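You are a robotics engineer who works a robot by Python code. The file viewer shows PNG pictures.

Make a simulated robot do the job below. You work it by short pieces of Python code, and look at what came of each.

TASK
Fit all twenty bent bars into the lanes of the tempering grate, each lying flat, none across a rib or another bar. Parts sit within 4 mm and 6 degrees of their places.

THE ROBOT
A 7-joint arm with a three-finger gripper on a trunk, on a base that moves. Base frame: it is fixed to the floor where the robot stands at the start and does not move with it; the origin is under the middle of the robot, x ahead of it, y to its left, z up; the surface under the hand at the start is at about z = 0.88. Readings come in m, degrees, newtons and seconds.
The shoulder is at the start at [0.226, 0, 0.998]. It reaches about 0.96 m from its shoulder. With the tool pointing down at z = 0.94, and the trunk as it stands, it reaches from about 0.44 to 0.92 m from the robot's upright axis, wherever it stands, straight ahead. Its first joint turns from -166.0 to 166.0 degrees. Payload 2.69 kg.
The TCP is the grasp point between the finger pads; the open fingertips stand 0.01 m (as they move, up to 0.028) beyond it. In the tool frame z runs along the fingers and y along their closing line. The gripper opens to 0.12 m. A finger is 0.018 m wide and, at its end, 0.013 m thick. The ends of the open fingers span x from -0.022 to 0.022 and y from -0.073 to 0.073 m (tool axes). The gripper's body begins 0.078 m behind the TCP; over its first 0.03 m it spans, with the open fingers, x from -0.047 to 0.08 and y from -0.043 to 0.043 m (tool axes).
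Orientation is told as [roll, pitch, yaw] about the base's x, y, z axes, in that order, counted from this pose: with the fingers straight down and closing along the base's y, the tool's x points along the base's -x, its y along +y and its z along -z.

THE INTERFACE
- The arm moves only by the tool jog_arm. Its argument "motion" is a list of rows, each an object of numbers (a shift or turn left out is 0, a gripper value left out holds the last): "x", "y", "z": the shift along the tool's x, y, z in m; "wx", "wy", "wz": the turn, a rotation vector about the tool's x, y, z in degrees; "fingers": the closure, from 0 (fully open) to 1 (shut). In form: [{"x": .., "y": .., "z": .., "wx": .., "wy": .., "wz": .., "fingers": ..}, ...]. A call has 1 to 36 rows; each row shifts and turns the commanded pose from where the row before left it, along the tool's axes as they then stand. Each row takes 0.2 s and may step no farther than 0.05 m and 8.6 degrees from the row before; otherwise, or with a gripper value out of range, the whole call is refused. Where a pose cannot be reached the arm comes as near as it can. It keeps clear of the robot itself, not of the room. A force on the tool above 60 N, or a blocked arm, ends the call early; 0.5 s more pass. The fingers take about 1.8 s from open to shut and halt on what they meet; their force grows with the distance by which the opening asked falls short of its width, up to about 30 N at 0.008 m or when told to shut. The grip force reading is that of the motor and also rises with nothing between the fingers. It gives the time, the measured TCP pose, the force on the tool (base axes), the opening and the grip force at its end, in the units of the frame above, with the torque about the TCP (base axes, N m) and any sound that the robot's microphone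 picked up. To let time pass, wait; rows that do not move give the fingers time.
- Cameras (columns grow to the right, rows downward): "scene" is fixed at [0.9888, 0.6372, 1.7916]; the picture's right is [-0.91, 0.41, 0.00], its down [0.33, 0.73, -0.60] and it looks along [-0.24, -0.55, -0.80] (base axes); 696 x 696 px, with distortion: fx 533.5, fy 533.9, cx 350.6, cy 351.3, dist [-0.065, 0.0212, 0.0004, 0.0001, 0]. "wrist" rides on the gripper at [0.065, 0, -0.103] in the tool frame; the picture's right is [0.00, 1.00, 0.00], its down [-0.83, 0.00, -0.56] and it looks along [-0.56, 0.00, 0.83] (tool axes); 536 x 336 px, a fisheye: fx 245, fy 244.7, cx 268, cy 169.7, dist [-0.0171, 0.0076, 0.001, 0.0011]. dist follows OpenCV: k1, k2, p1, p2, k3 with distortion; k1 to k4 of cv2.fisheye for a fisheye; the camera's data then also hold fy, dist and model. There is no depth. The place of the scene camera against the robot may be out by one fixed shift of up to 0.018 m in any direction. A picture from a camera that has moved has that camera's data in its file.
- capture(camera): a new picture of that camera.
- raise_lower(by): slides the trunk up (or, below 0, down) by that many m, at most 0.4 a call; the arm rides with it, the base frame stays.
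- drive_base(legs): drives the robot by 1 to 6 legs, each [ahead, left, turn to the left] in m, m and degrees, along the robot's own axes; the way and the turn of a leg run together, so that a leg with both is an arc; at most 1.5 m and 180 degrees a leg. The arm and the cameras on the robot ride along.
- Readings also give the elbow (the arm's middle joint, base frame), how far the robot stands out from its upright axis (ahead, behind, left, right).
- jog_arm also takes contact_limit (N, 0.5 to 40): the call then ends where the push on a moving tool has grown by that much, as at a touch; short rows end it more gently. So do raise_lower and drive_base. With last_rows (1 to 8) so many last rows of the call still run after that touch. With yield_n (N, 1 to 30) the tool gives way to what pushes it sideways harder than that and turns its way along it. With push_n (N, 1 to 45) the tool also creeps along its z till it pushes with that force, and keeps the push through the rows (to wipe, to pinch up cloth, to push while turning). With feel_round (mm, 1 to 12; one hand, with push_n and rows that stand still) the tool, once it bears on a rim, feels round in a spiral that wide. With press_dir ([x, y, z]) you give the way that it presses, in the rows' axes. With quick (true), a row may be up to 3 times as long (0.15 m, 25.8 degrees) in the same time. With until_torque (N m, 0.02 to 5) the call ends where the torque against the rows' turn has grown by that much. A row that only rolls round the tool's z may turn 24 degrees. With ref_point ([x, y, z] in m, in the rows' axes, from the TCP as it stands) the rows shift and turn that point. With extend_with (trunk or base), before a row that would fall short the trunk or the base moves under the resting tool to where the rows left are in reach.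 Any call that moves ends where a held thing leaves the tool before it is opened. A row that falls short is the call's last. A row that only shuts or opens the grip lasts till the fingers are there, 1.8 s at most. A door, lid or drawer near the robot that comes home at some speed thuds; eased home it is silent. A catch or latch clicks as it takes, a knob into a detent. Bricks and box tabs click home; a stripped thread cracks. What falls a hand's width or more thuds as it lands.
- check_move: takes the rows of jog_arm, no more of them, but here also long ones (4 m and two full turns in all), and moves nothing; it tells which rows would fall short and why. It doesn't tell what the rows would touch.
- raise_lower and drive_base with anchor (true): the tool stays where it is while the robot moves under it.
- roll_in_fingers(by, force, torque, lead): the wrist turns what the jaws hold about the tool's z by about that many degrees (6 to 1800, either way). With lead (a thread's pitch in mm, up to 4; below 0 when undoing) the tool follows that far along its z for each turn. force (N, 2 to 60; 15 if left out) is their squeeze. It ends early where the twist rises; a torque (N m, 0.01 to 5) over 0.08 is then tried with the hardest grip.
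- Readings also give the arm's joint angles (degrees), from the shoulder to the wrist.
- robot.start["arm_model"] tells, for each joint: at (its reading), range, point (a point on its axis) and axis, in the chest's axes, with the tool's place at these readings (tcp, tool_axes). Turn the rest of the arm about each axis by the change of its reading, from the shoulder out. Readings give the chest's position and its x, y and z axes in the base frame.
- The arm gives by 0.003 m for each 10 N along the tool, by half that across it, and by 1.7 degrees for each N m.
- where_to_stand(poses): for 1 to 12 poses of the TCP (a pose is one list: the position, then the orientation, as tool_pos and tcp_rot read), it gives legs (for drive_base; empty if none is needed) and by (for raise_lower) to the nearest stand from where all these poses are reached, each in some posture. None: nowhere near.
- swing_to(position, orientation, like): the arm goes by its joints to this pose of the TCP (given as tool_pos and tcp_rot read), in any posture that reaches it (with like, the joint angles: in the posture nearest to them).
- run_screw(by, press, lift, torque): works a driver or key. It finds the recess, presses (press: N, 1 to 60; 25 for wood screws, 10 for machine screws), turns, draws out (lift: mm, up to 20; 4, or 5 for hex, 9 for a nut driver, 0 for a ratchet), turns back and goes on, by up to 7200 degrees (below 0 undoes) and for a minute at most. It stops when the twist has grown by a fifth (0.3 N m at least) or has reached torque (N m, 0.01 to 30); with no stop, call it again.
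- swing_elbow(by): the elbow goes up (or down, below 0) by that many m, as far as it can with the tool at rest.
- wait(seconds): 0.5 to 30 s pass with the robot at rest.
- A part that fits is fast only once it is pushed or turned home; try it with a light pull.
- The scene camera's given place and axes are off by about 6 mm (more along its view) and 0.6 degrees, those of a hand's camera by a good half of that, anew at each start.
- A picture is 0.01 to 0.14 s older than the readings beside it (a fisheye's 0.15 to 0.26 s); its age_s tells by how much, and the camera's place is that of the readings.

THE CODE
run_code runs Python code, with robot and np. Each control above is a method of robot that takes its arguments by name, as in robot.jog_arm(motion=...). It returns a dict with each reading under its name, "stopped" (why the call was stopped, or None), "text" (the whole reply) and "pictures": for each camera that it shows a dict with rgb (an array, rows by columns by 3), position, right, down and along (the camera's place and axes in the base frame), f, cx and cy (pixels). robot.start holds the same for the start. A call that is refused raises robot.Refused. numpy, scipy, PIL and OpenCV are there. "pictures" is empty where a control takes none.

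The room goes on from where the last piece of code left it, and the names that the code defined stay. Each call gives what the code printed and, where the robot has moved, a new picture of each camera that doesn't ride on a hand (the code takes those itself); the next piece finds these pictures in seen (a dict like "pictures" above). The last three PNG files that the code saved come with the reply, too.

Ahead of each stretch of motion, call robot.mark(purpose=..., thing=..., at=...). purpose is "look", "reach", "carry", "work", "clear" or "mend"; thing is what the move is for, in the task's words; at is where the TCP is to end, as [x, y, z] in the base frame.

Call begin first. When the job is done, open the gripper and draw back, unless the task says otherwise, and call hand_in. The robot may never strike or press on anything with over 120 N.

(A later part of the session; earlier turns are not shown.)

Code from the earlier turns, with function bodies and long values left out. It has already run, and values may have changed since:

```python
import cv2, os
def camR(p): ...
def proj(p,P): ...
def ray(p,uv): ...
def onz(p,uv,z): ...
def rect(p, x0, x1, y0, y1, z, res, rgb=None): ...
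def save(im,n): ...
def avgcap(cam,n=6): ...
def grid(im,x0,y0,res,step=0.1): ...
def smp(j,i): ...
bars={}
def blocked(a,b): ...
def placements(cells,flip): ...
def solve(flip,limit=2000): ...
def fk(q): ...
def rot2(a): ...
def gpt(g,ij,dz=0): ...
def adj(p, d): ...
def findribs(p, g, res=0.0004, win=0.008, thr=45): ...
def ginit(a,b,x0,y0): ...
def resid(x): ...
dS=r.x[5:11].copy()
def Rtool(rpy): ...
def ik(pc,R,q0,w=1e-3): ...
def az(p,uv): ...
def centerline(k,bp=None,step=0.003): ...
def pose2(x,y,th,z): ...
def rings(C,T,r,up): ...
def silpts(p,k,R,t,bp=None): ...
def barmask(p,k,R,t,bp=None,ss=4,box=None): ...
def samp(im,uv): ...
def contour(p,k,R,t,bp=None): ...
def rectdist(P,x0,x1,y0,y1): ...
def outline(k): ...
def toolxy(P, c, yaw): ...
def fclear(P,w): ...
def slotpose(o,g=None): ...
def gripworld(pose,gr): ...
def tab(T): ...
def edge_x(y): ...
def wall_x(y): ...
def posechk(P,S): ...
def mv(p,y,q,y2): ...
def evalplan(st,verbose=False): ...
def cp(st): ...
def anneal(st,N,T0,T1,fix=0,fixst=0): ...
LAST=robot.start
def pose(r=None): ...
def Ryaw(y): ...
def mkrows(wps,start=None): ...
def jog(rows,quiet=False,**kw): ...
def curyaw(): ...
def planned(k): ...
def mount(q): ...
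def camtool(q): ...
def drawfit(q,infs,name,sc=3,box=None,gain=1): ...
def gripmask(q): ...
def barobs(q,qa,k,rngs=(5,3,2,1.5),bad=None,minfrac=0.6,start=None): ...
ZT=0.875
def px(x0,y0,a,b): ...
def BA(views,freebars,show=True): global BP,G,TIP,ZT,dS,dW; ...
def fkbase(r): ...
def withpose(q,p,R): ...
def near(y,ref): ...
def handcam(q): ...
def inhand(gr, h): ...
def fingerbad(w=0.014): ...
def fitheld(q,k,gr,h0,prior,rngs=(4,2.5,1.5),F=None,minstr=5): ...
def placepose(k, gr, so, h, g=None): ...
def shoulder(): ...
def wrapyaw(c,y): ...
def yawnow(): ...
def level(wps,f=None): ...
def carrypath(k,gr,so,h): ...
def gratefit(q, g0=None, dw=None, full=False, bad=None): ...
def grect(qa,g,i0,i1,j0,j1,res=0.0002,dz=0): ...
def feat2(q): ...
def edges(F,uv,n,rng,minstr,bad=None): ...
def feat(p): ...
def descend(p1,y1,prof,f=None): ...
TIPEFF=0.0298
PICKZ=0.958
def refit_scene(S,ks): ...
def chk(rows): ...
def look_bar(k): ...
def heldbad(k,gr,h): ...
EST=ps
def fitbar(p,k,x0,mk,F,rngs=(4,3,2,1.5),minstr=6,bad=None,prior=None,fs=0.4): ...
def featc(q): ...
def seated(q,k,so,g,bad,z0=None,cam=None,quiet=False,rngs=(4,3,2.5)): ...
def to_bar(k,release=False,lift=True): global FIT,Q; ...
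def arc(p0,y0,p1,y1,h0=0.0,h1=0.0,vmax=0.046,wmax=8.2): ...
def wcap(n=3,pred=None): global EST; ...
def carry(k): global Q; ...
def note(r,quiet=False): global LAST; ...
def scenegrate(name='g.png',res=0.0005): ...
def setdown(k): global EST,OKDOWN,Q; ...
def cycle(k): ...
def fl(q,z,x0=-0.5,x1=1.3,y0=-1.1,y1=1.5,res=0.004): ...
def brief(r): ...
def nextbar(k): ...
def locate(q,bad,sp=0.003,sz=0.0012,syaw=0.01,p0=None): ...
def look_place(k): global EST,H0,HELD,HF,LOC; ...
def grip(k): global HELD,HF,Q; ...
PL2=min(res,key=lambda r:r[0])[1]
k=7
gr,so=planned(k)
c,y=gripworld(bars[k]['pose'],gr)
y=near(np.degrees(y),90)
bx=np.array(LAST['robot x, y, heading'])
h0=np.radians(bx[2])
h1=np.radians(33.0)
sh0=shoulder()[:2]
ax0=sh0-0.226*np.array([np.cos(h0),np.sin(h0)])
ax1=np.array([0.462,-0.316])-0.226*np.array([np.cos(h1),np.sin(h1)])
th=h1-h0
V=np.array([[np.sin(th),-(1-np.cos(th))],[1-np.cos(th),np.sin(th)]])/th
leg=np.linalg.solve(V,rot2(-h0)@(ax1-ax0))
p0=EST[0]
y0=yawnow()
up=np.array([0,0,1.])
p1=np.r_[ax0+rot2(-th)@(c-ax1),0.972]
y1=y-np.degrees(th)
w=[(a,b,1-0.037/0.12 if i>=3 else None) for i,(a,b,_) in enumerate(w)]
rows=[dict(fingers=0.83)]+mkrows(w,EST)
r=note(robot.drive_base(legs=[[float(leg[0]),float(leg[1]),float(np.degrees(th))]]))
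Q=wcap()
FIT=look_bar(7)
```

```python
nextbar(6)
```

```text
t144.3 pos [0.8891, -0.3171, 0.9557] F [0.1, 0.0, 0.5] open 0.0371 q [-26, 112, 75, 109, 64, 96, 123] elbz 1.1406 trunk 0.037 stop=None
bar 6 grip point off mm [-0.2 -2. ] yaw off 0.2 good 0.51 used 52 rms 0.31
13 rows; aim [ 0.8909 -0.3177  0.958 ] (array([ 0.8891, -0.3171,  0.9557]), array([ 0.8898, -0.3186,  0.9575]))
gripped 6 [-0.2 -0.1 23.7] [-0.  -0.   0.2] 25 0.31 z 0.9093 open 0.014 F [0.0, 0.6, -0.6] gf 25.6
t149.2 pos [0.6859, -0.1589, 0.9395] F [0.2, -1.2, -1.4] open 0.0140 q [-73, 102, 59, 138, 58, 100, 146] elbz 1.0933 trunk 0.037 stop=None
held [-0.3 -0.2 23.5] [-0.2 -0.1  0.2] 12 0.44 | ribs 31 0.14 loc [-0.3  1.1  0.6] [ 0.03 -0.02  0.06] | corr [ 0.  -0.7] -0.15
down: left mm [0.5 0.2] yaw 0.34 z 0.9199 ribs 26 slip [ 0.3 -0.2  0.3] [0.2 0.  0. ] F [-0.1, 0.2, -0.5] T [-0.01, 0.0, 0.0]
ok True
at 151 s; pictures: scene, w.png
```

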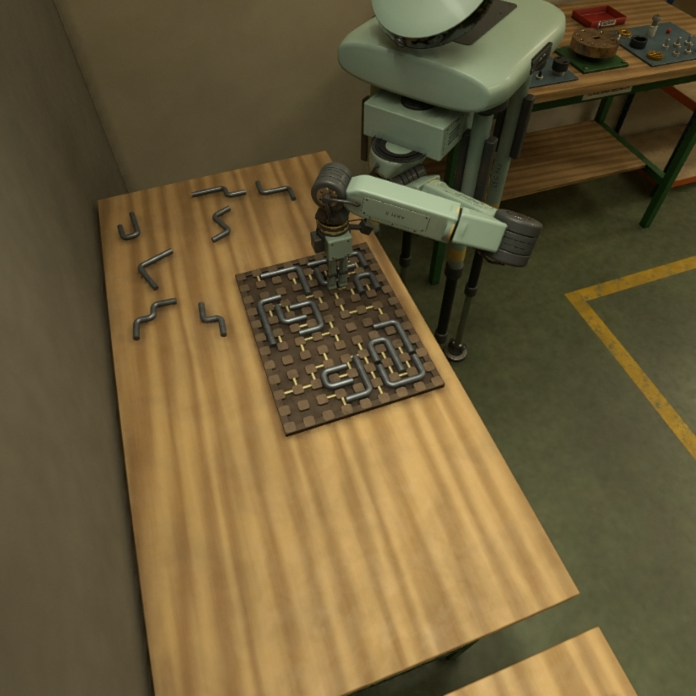

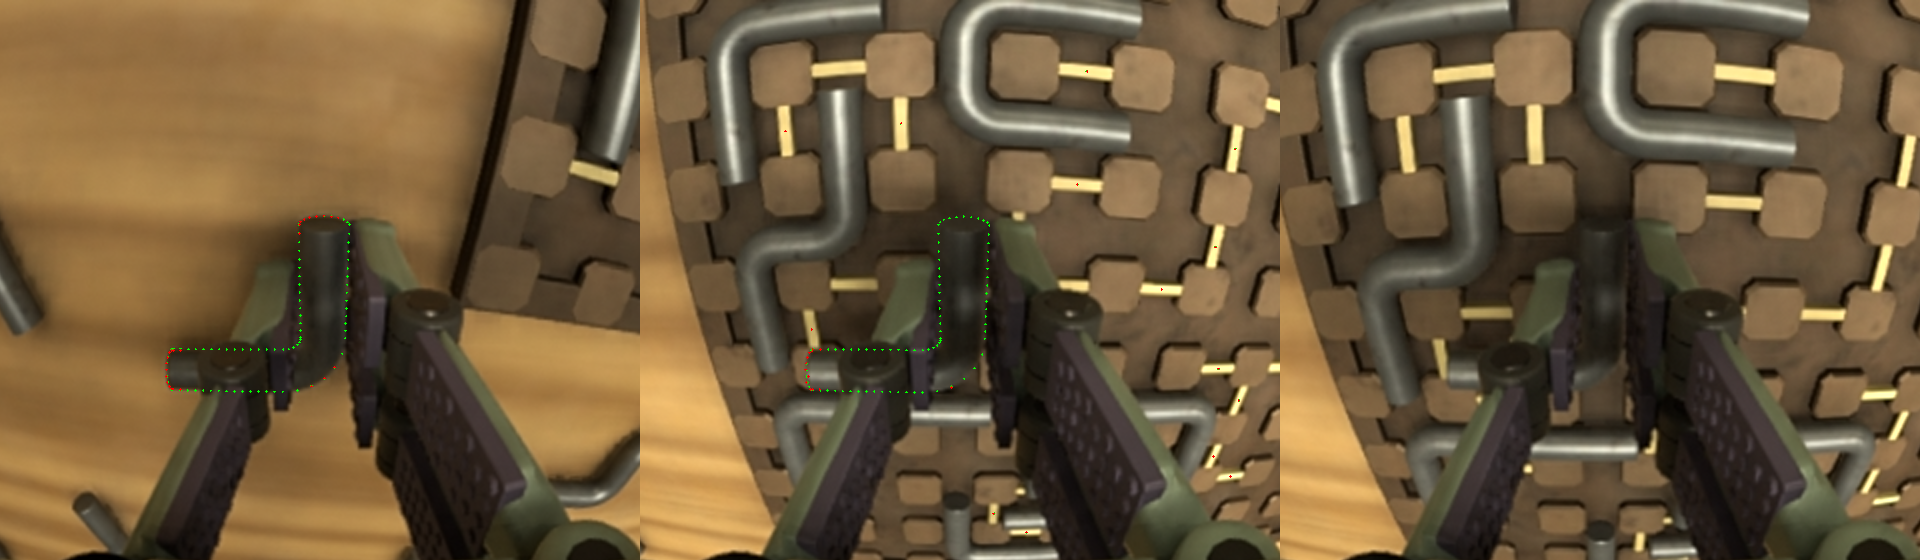

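```python
def arc(p0,y0,p1,y1,h0=0.0,h1=0.0,vmax=0.046,wmax=8.2):
    t=np.linspace(0,1,400)[:,None];up=np.array([0,0,1.]);S=shoulder()[:2]
    c0=p0+up*h0 if h0 else p0+(p1-p0)*[.33,.33,.1];c1=p1+up*h1 if h1 else p1-(p1-p0)*[.33,.33,.33]
    P=(1-t)**3*p0+3*t*(1-t)**2*c0+3*t*t*(1-t)*c1+t**3*p1
    D=p1[:2]-p0[:2];h=((P[:,:2]-p0[:2])@D/(D@D)) if D@D>1e-6 else (3*t*t-2*t**3)[:,0]
    d=np.linalg.norm(P[:,:2]-S,axis=1);lim=min(0.28,d[0],d[-1])-0.002
    if d.min()<lim:
        n=np.r_[P[np.argmin(d),:2]-S,0];n/=np.linalg.norm(n)
        for b in np.arange(0.005,0.15,0.005):
            P2=P+b*4*(h*(1-h))[:,None]*n
            if np.linalg.norm(P2[:,:2]-S,axis=1).min()>=lim: break
        P=P2;print('bow',round(b,3))
    Y=y0+(y1-y0)*h
    c=np.r_[0,np.cumsum(np.maximum(np.linalg.norm(np.diff(P,axis=0),axis=1)/vmax,np.abs(np.diff(Y))/wmax))]
    tail=[0.78,0.52,0.28,0.09];head=[0.65]
    n=max(0,int(np.ceil(c[-1]-sum(tail)-sum(head))));w=np.array(head+[1]*n+tail);s=np.cumsum(w)/w.sum()*c[-1]
    return [(np.array([np.interp(a,c,P[:,i]) for i in range(3)]),np.interp(a,c,Y)) for a in s]
nextbar(2)
```

```text
bow 0.05
t154.4 pos [0.7044, -0.5492, 0.9576] F [0.3, -0.9, 0.1] open 0.0372 q [7, 112, 67, 125, 59, 95, 80] elbz 1.1447 trunk 0.037 stop=None
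bar 2 grip point off mm [-2.9 -2.3] yaw off -0.5 good 0.61 used 96 rms 0.37
16 rows; aim [ 0.7028 -0.5497  0.958 ] (array([ 0.7044, -0.5492,  0.9576]), array([ 0.7044, -0.5497,  0.9571]))
gripped 2 [ 0.6 -0.3 22.4] [-0.1  0.   0.2] 61 0.34 z 0.9086 open 0.0139 F [-0.2, 1.4, 0.6] gf 26.1
t159.9 pos [0.8306, -0.2071, 0.9355] F [-0.4, 0.2, -1.8] open 0.0139 q [-46, 104, 70, 120, 67, 100, 138] elbz 1.0971 trunk 0.037 stop=None
held [ 0.7 -0.4 22. ] [-0.2  0.2  0.2] 44 0.35 | ribs 13 0.12 loc [0.2 1.  0.3] [-0.01  0.07  0.13] | corr [-1.1 -0.9] -0.12
down: left mm [ 0.9 -0.6] yaw -0.11 z 0.9209 ribs 11 slip [-0.  -0.1 -0.3] [-0.3  0.4 -0.1] F [0.2, 0.5, -1.0] T [-0.03, 0.02, 0.01]
ok True
at 161 s; pictures: scene, w.png
```

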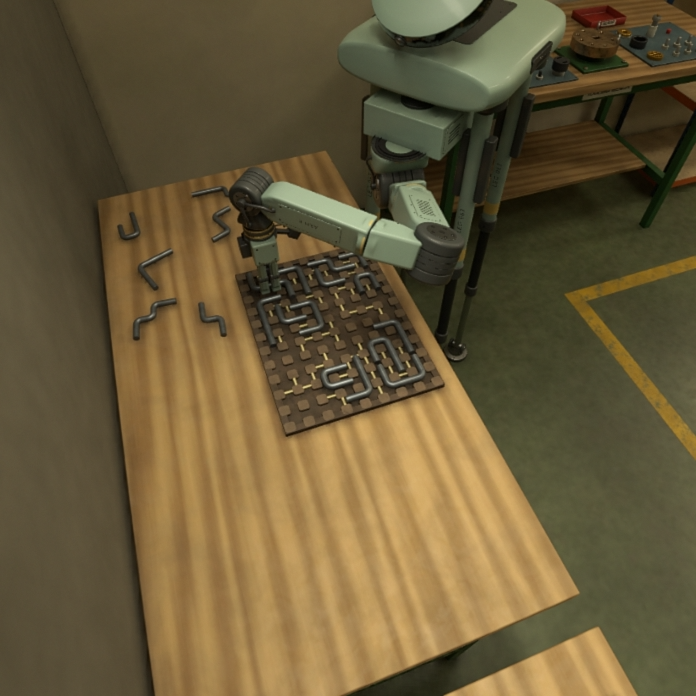

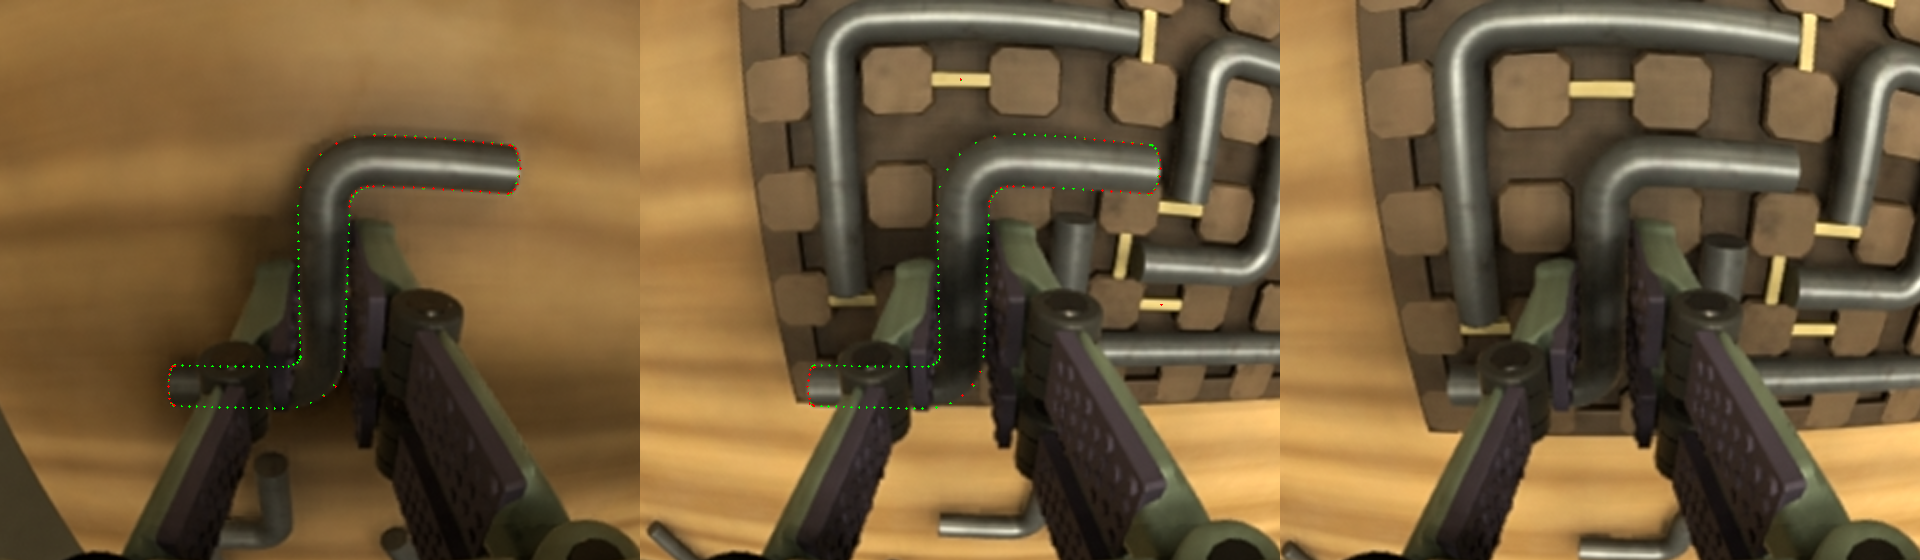

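```python
GRIPH=0.0023
nextbar(9)
```

```text
t164.5 pos [1.056, -0.4175, 0.9594] F [-0.6, 1.0, 0.3] open 0.0372 q [7, 111, 89, 68, 70, 99, 120] elbz 1.129 trunk 0.037 stop=None
bar 9 grip point off mm [ 0.8 -0.8] yaw off -0.0 good 0.55 used 83 rms 0.22
14 rows; aim [ 1.0569 -0.4152  0.958 ] (array([ 1.056 , -0.4175,  0.9594]), array([ 1.0542, -0.4171,  0.9571]))
gripped 9 [ 0.8 -0.1 23.8] [-0.  -0.1  0.1] 61 0.35 z 0.9094 open 0.014 F [-0.9, 0.7, -0.6] gf 25.8
t170.4 pos [0.7207, -0.0854, 0.937] F [0.4, 0.1, -2.1] open 0.0140 q [-76, 107, 68, 127, 63, 97, 71] elbz 1.1144 trunk 0.037 stop=None
held [ 0.8 -0.2 23.7] [-0.1 -0.2  0. ] 33 0.48 | ribs 17 0.17 loc [ 0.3  0.  -0.2] [-0.09 -0.07 -0.12] | corr [-0.8 -0.9] 0.13
down: left mm [ 0.1 -0.4] yaw -0.11 z 0.9197 ribs 17 slip [ 0.2 -0.1 -0.5] [ 0.1  0.1 -0.2] F [0.2, -0.5, -1.9] T [-0.03, -0.05, 0.0]
ok True
at 172 s; pictures: scene, w.png
```

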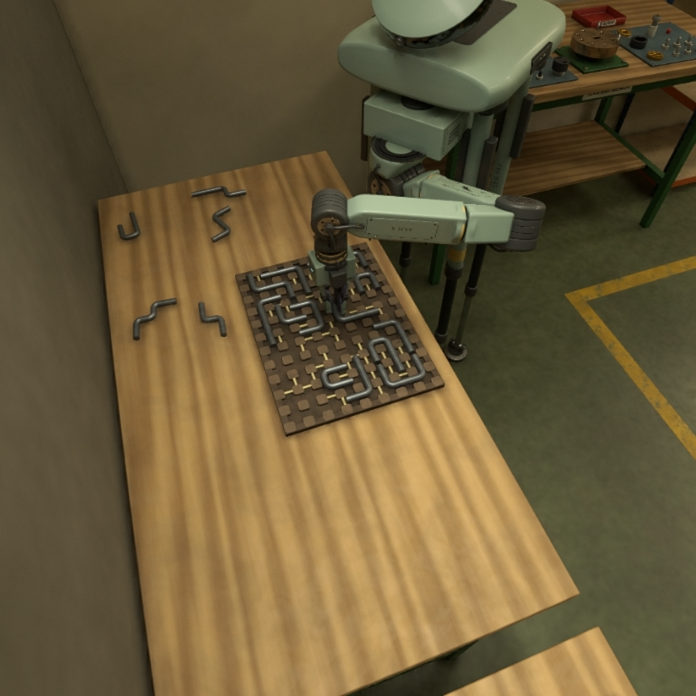

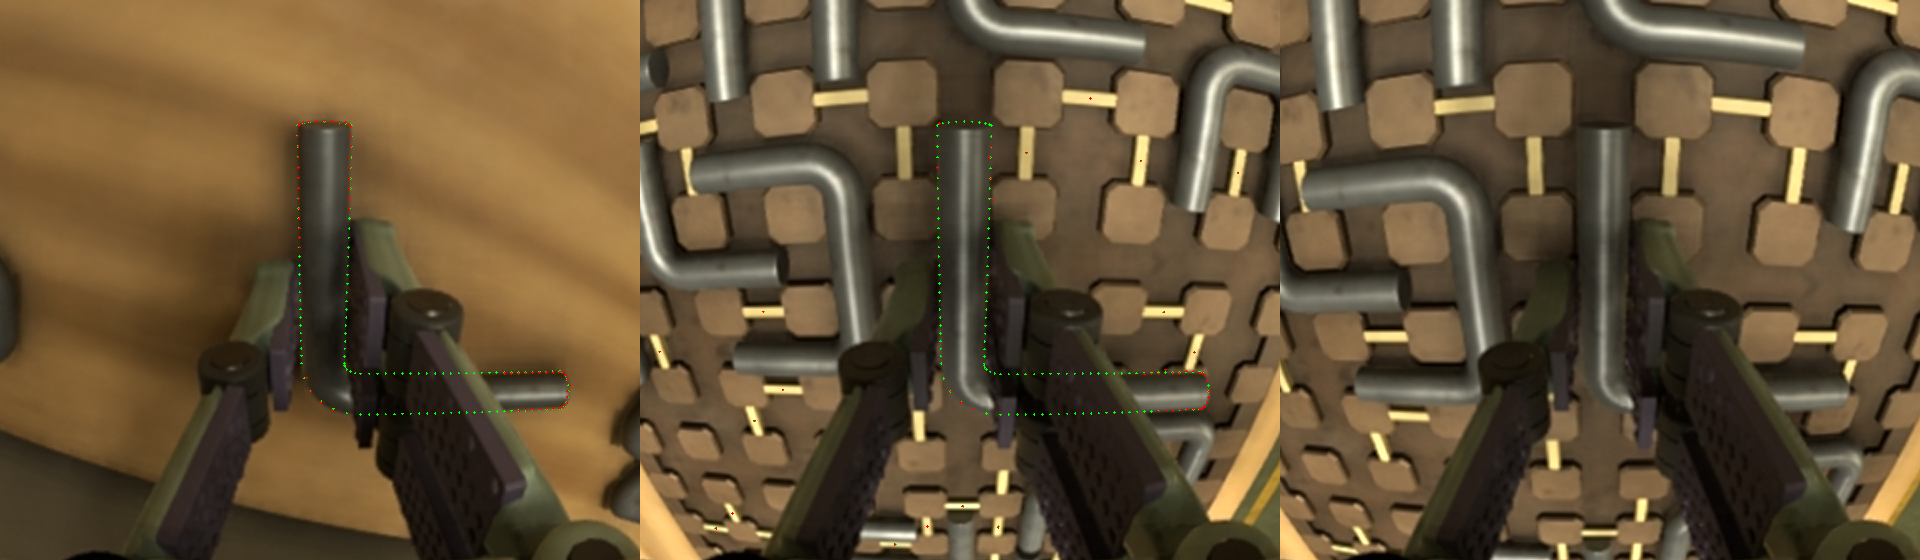

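```python
nextbar(5)
```

```text
t175.5 pos [0.8709, -0.4771, 0.9584] F [0.4, -0.3, -0.2] open 0.0373 q [-4, 113, 76, 107, 64, 95, -3] elbz 1.1457 trunk 0.037 stop=None
bar 5 grip point off mm [-0.6 -0.7] yaw off 0.4 good 0.62 used 103 rms 0.31
16 rows; aim [ 0.8707 -0.4744  0.958 ] (array([ 0.8709, -0.4771,  0.9584]), array([ 0.87  , -0.4768,  0.9578]))
gripped 5 [-0.9 -0.1 24.1] [ 0.  -0.   0.1] 44 0.21 z 0.9099 open 0.014 F [0.3, 0.2, 0.1] gf 26.1
bow 0.01
t181.2 pos [0.6426, -0.0801, 0.9376] F [-0.5, 1.1, -1.5] open 0.0140 q [-90, 104, 62, 135, 60, 98, -14] elbz 1.1037 trunk 0.037 stop=None
held [-1.2 -0.1 24. ] [ 0.2 -0.1  0.2] 55 0.4 | ribs 15 0.16 loc [ 0.1  0.9 -0. ] [-0.04 -0.02  0.1 ] | corr [ 0.5 -1.5] 0.01
down: left mm [-0.2  1.3] yaw 0.02 z 0.9198 ribs 12 slip [ 0.  -0.1  0.2] [-0.1 -0.1  0.1] F [-0.2, 1.1, -0.9] T [0.03, 0.01, -0.01]
ok True
at 183 s; pictures: scene, w.png
```

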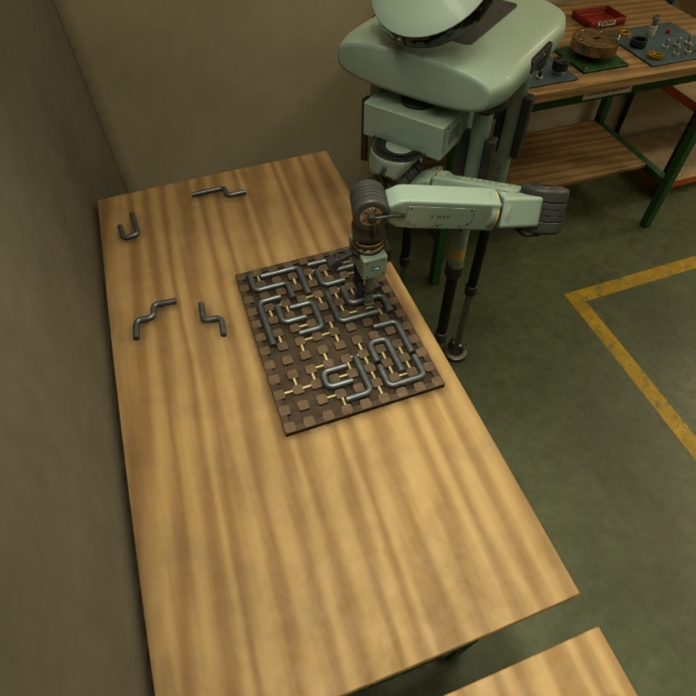

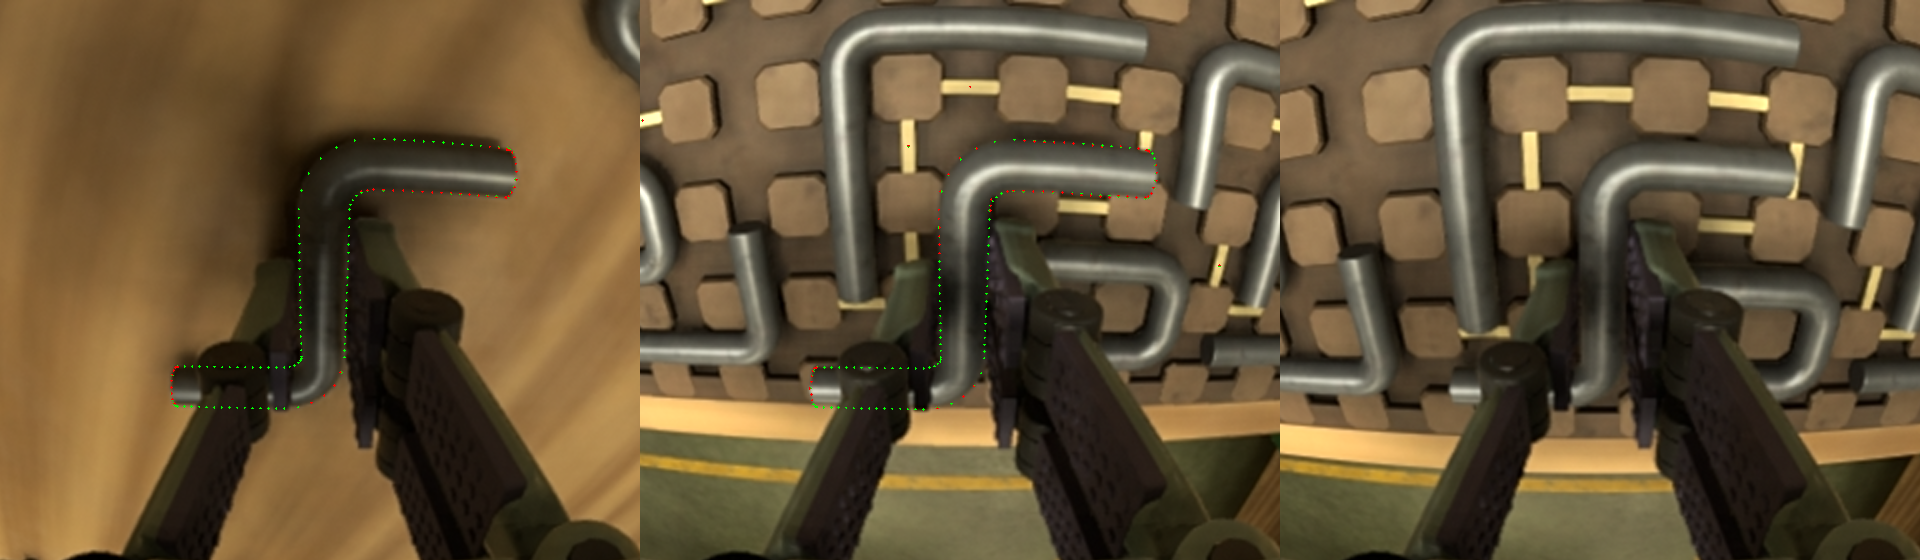

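```python
REL=0.845
def to_bar(k,release=False,lift=True):
    global Q,FIT
    gr,so=planned(k);c,y=gripworld(bars[k]['pose'],gr);y,j7=wrapyaw(c,np.degrees(y));p0=EST[0];y0=yawnow();up=np.array([0,0,1.])
    pre=[(p0+up*0.010,y0),(p0+up*0.028,y0)]
    w=level(pre+arc(pre[-1][0],y0,np.r_[c,PICKZ],y,0.03,0.035));f=1-(gr['w']+0.001)/0.12
    w=[(a,b,f if i>=3 else None) for i,(a,b,_) in enumerate(w)]
    rows=[dict(fingers=REL)]+mkrows(w,EST)+[{}]
    chk(rows)
    robot.mark(purpose='reach',thing='bent bar',at=[float(c[0]),float(c[1]),float(ZT+TIPEFF+GRIPH)])
    r=jog(rows)
    if r['stopped']: raise RuntimeError(r['stopped'])
    Q=wcap(pred=w[-1]);FIT=look_bar(k)
nextbar(4);REL=0.83
```

```text
bow 0.035
t187.2 pos [0.8528, -0.6219, 0.9584] F [-0.7, -0.4, -0.1] open 0.0363 q [20, 112, 81, 95, 67, 97, -80] elbz 1.1402 trunk 0.037 stop=None
bar 4 grip point off mm [-1.2 -2.2] yaw off 0.2 good 0.57 used 92 rms 0.38
gripped 4 [ 0.6 -0.  24.4] [ 0.  -0.   0.1] 12 0.18 z 0.9102 open 0.0143 F [-0.3, -0.1, 0.0] gf 25.9
t193.6 pos [0.8797, 0.0113, 0.9347] F [0.4, -0.2, -2.0] open 0.0143 q [-52, 104, 79, 91, 75, 101, -95] elbz 1.0967 trunk 0.037 stop=None
held [ 0.7 -0.1 24.2] [ 0.1 -0.2 -0. ] 29 0.46 | ribs 25 0.19 loc [0.7 2.  0.2] [ 0.17 -0.02  0.09] | corr [-0.8 -3.1] 0.02
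down: left mm [-0.2 -0.4] yaw -0.48 z 0.9199 ribs 22 slip [-0.2  0.   0.4] [-0.1  0.1 -0. ] F [-0.2, 0.1, -2.3] T [0.02, -0.04, -0.02]
ok True
at 195 s; pictures: scene, w.png
```

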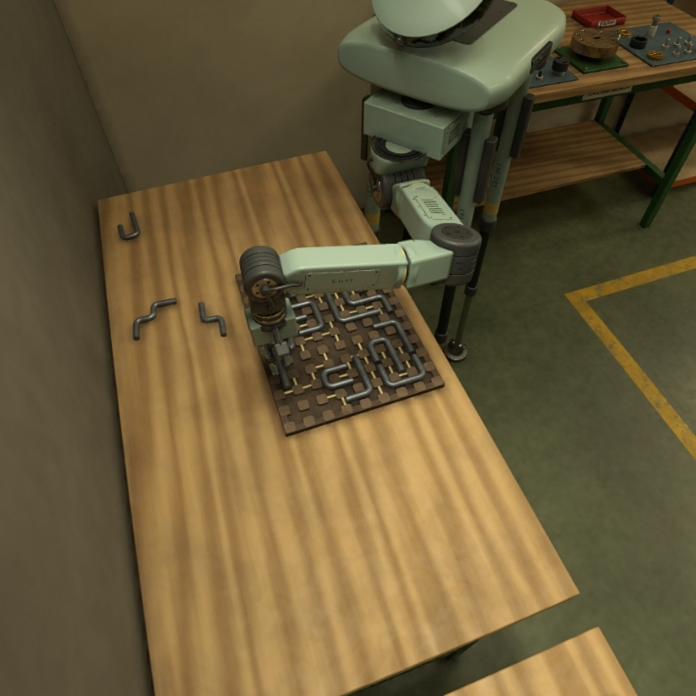

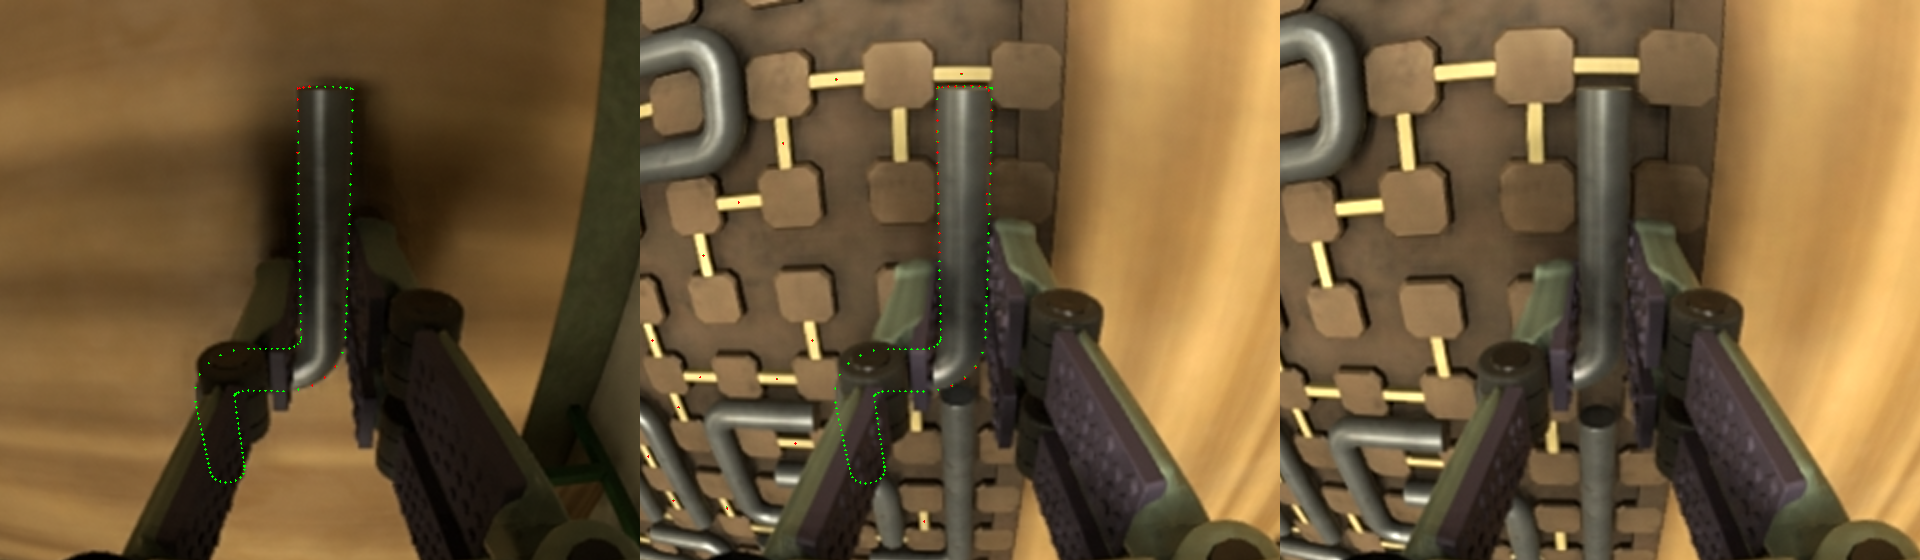

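```python
nextbar(11)
```

```text
t198.1 pos [0.9864, -0.2068, 0.9579] F [0.3, 0.3, 0.6] open 0.0366 q [-24, 110, 81, 87, 71, 100, -114] elbz 1.1227 trunk 0.037 stop=None
bar 11 grip point off mm [1.7 1.2] yaw off -0.4 good 0.89 used 113 rms 0.39
gripped 11 [ 0.   0.  23.4] [ 0.1 -0.   0.1] 59 0.34 z 0.9098 open 0.014 F [1.0, 0.0, 0.4] gf 25.1
t203.9 pos [0.6973, -0.0064, 0.9366] F [-0.1, -0.9, -1.8] open 0.0140 q [-82, 103, 69, 120, 68, 101, -6] elbz 1.0912 trunk 0.037 stop=None
held [ 0.2 -0.  23.3] [ 0.4 -0.2  0.1] 50 0.39 | ribs 23 0.19 loc [ 0.6 -0.4 -0.4] [-0.07 -0.06  0.01] | corr [-1.4 -0.4] 0.15
down: left mm [ 0.5 -0.6] yaw 0.09 z 0.9213 ribs 22 slip [ 0.1  0.1 -0.3] [ 0.4 -0.3 -0.1] F [0.2, 0.8, -1.7] T [-0.02, 0.01, -0.01]
ok True
at 205 s; pictures: scene, w.png
```

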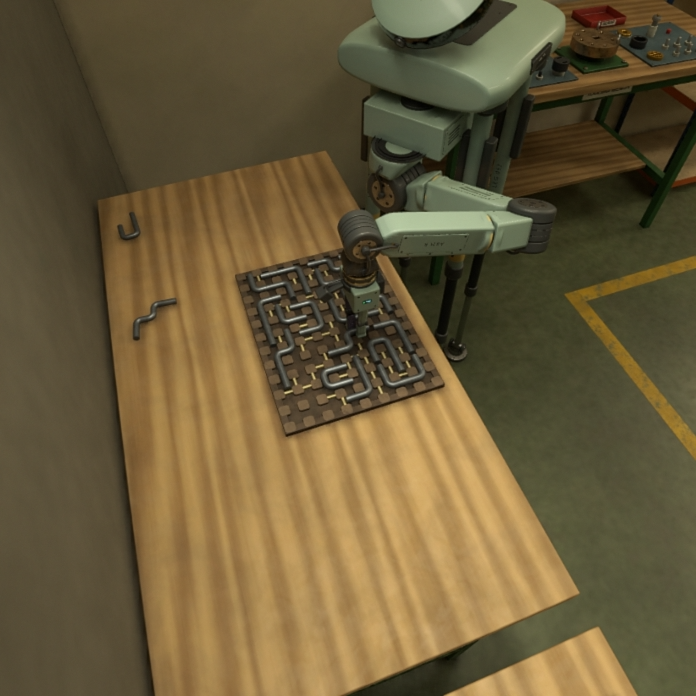

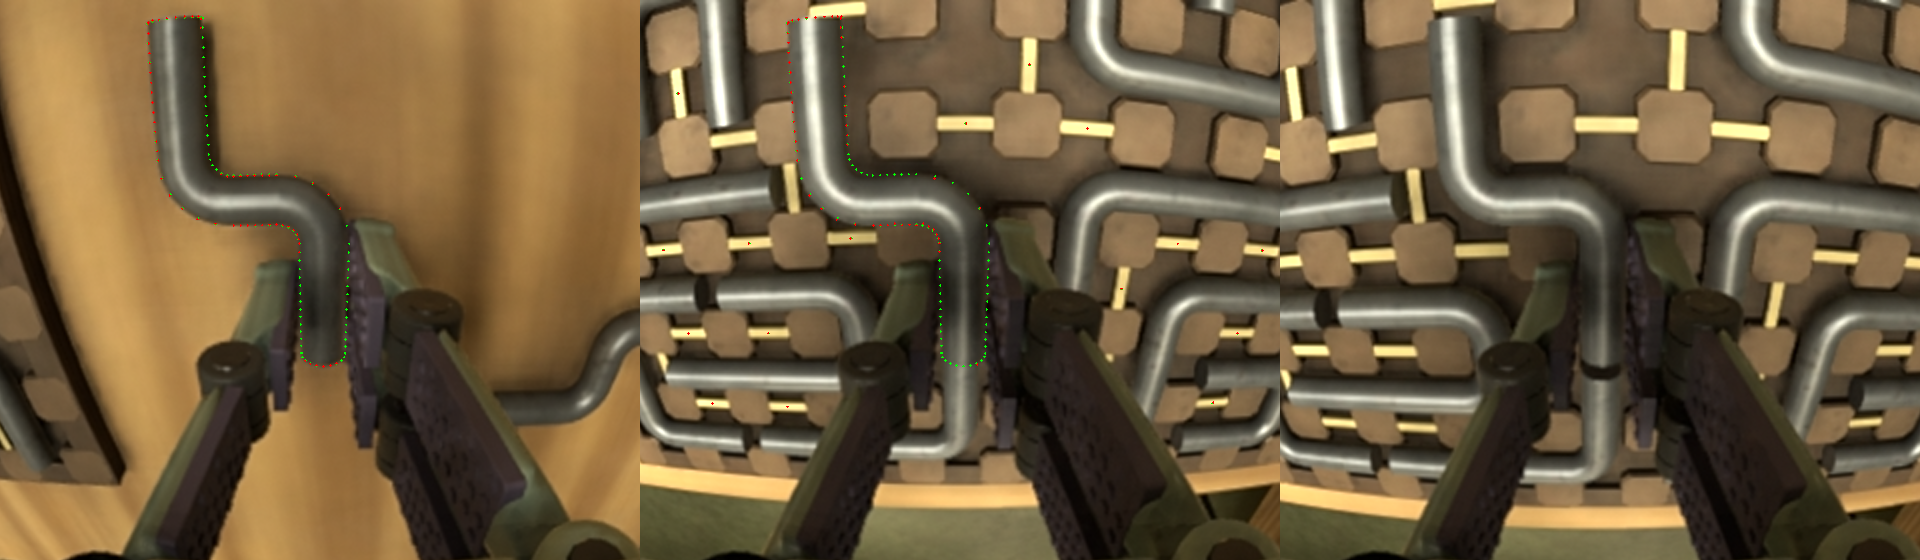

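```python
S=avgcap('scene',4);Sa=adj(S,dS);p,R=EST
im=np.clip(cv2.resize(S['rgb'][240:350,290:400],None,fx=8,fy=8,interpolation=cv2.INTER_CUBIC)*1.6,0,255).astype(np.uint8)
for x in (0,0.069,0.095,0.135):
    u=proj(Sa,np.array([p+R@[x,0,z] for z in (-0.09,-0.14)]));u=np.round((u-[290,240]+.5)*8).astype(int)
    cv2.line(im,tuple(u[0]),tuple(u[1]),(255,0,0),1);cv2.putText(im,str(x),tuple(u[1]),0,0.5,(255,255,0),1)
save(im,'c.png')
gr,so=planned(10);c,y=gripworld(bars[10]['pose'],gr);print(c,np.degrees(y),wall_x(c[1])-c[0])
```

```text
[ 1.0568 -0.2633] -189.97759215522854 0.13512297029500608
at 205 s; pictures: c.png
```

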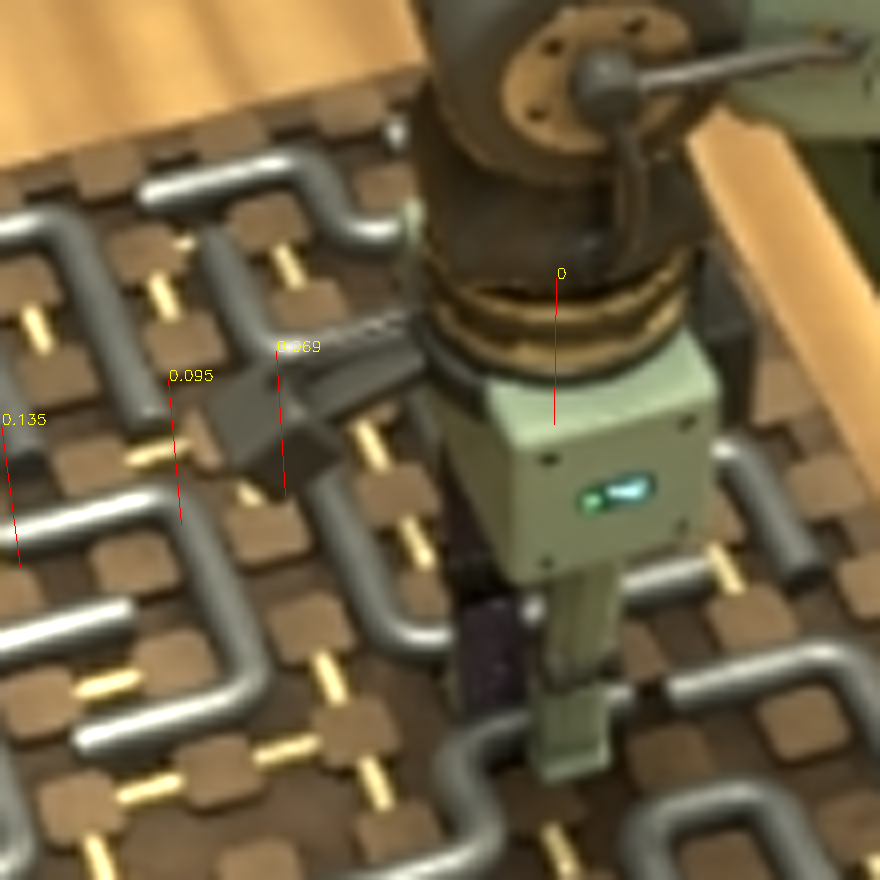

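```python
GRIPH=0.002
nextbar(10)
```

```text
t209.2 pos [1.0579, -0.2649, 0.9571] F [0.6, -0.3, 0.1] open 0.0372 q [-9, 110, 88, 70, 72, 99, -21] elbz 1.1256 trunk 0.037 stop=None
bar 10 grip point off mm [-1.2 -0. ] yaw off -0.1 good 0.72 used 104 rms 0.29
gripped 10 [ 0.4  0.1 23.5] [ 0.  -0.2 -0.1] 62 0.33 z 0.9091 open 0.0141 F [0.3, -1.8, 0.7] gf 26.2
t214.6 pos [0.7733, -0.013, 0.9387] F [-0.6, -0.5, -1.6] open 0.0141 q [-69, 104, 73, 111, 70, 100, -10] elbz 1.0999 trunk 0.037 stop=None
held [ 0.4  0.1 23.4] [ 0.4 -0.6 -0.2] 71 0.37 | ribs 22 0.23 loc [ 0.1  1.5 -0.1] [ 0.1  -0.1  -0.35] | corr [-0.8 -0.6] 0.12
down: left mm [-0.1 -0.5] yaw -0.4 z 0.9207 ribs 22 slip [-0.2  0.1 -0.2] [ 0.1 -0.2  0. ] F [-0.8, 0.0, -1.8] T [0.0, 0.08, 0.02]
ok True
at 216 s; pictures: scene, w.png
```

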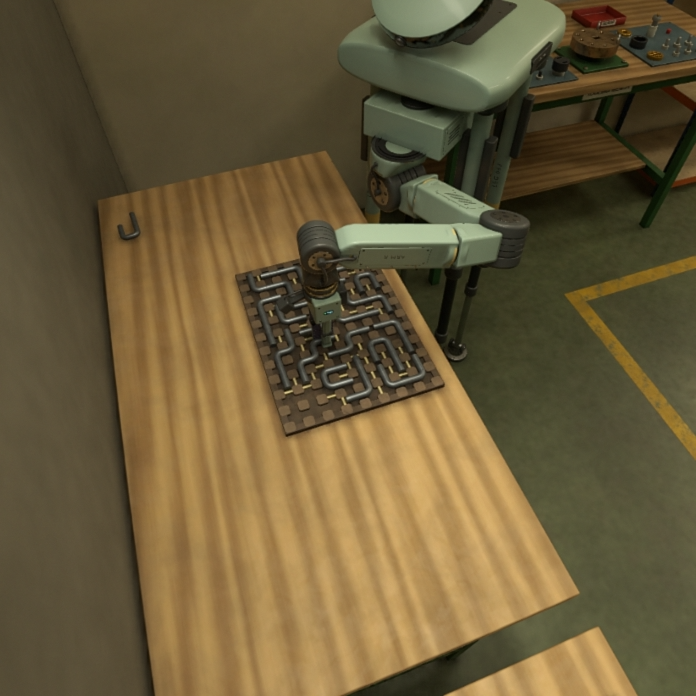

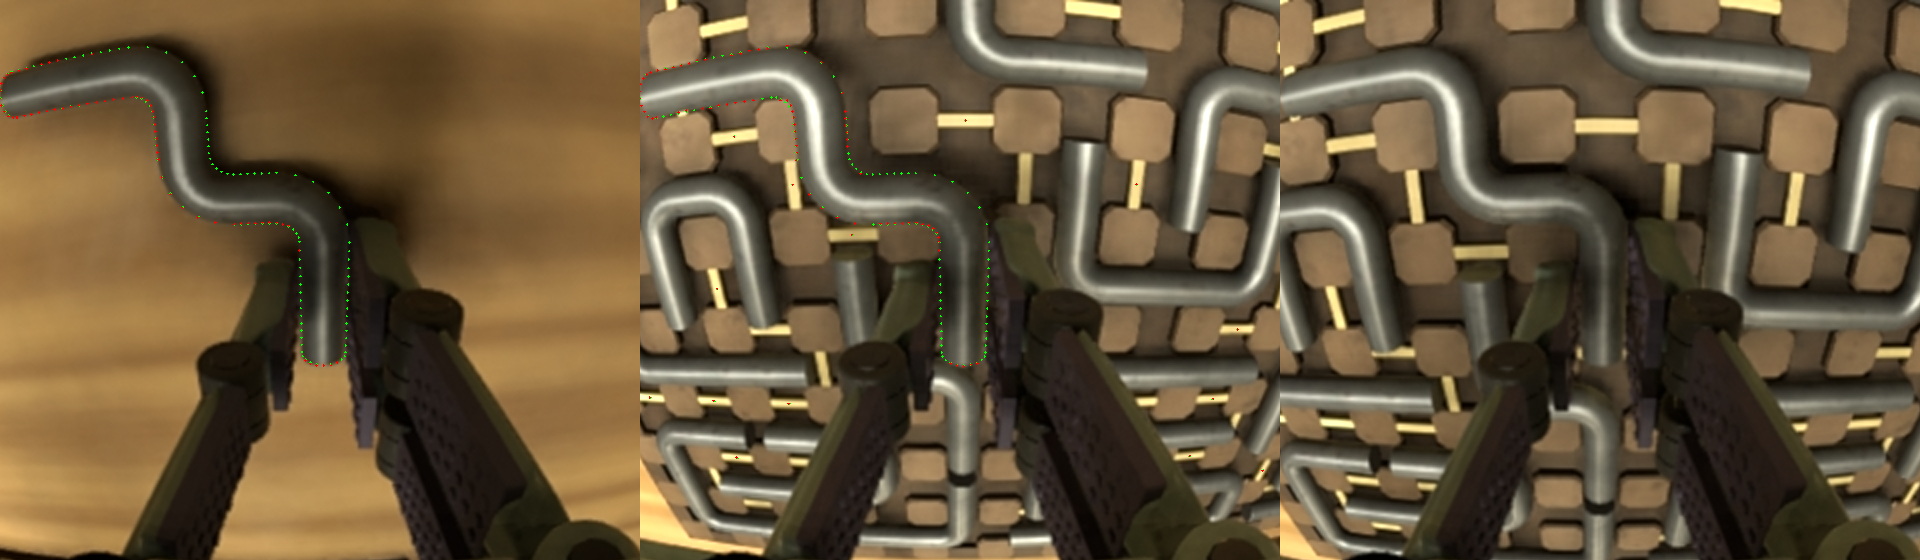

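```python
assert OKDOWN
to_bar(8,release=True);drawfit(Q,[FIT],'w.png',2,None,1.3);S=scenegrate()
```

```text
t220.8 pos [1.0742, -0.5681, 0.9561] F [0.4, 0.9, -0.1] open 0.0252 q [33, 111, 99, 43, 69, 99, -135] elbz 1.1213 trunk 0.037 stop=None
bar 8 grip point off mm [ 0.8 -0.1] yaw off 0.0 good 0.7 used 113 rms 0.36
at 221 s; pictures: scene, w.png, g.png
```

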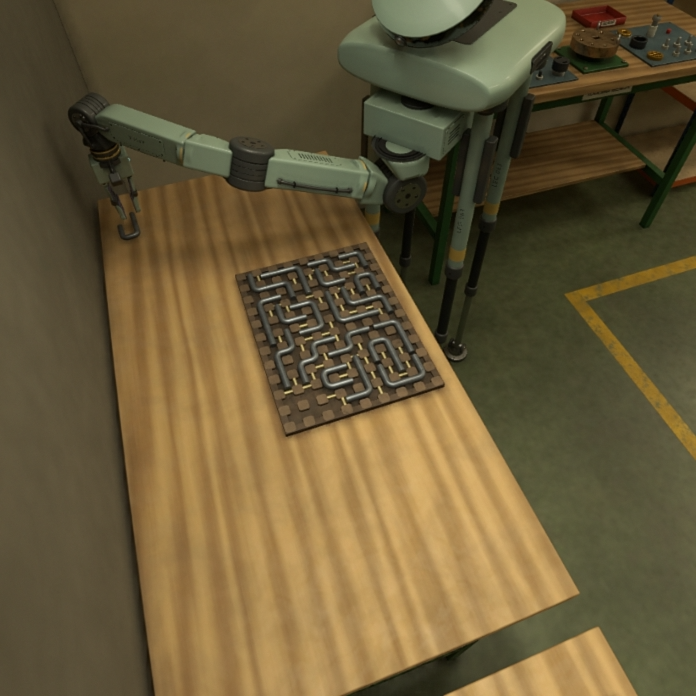

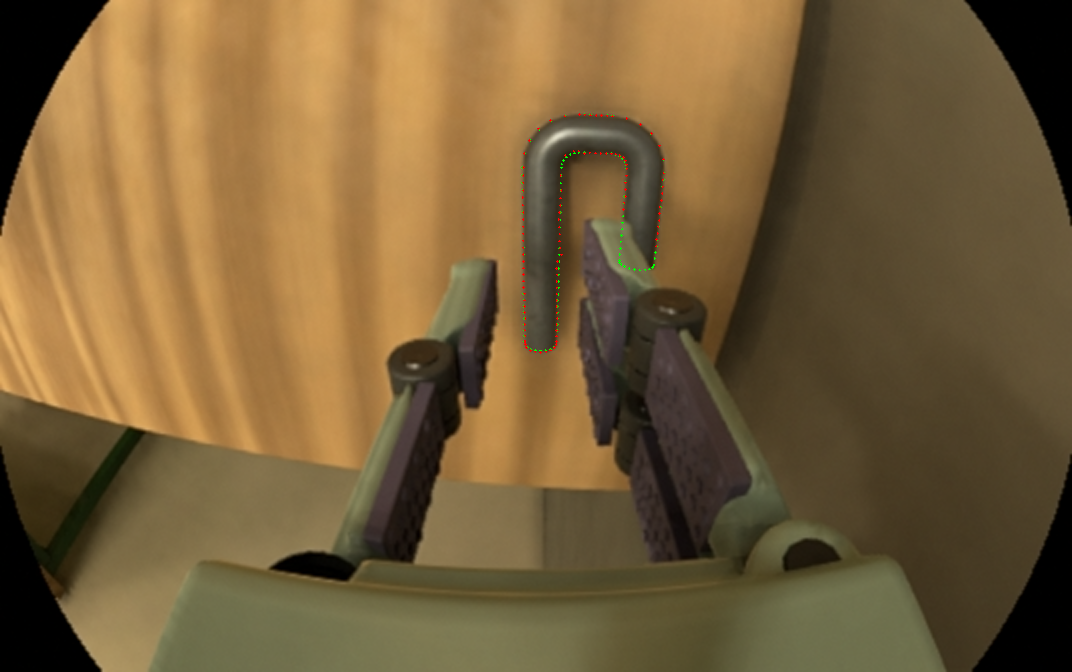

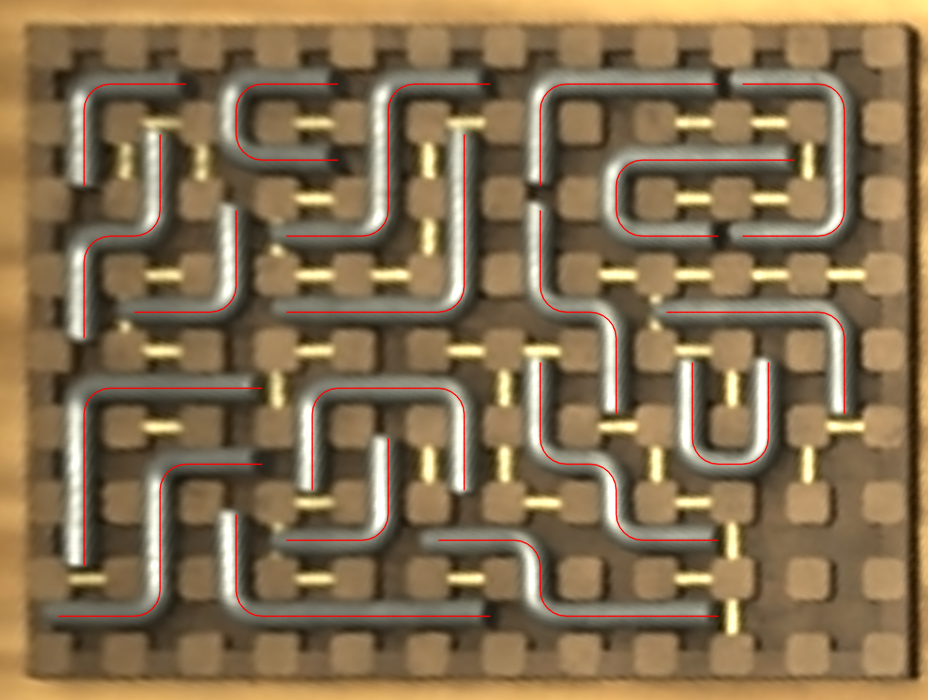

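```python
cycle(8)
```

```text
gripped 8 [-0.3  0.1 24.5] [ 0.1 -0.2 -0.3] 55 0.46 z 0.9096 open 0.014 F [-0.9, 0.4, -0.9] gf 25.4
t227.9 pos [0.8473, 0.1356, 0.9386] F [-0.1, -0.1, -1.8] open 0.0140 q [-55, 103, 79, 75, 81, 103, 14] elbz 1.0838 trunk 0.037 stop=None
held [-0.3  0.2 24.6] [ 0.6 -0.5 -0.3] 41 0.37 | ribs 24 0.24 loc [-0.5  0.5  0.5] [ 0.12  0.03 -0.02] | corr [ 0.7 -1. ] 0.08
down: left mm [-1.2 -1. ] yaw 0.04 z 0.9202 ribs 20 slip [ 0.4 -0.2 -0.7] [-0.3 -0.2  0.2] F [0.1, 0.3, -2.1] T [0.03, 0.04, 0.0]
ok True
at 229 s; pictures: scene, w.png
```

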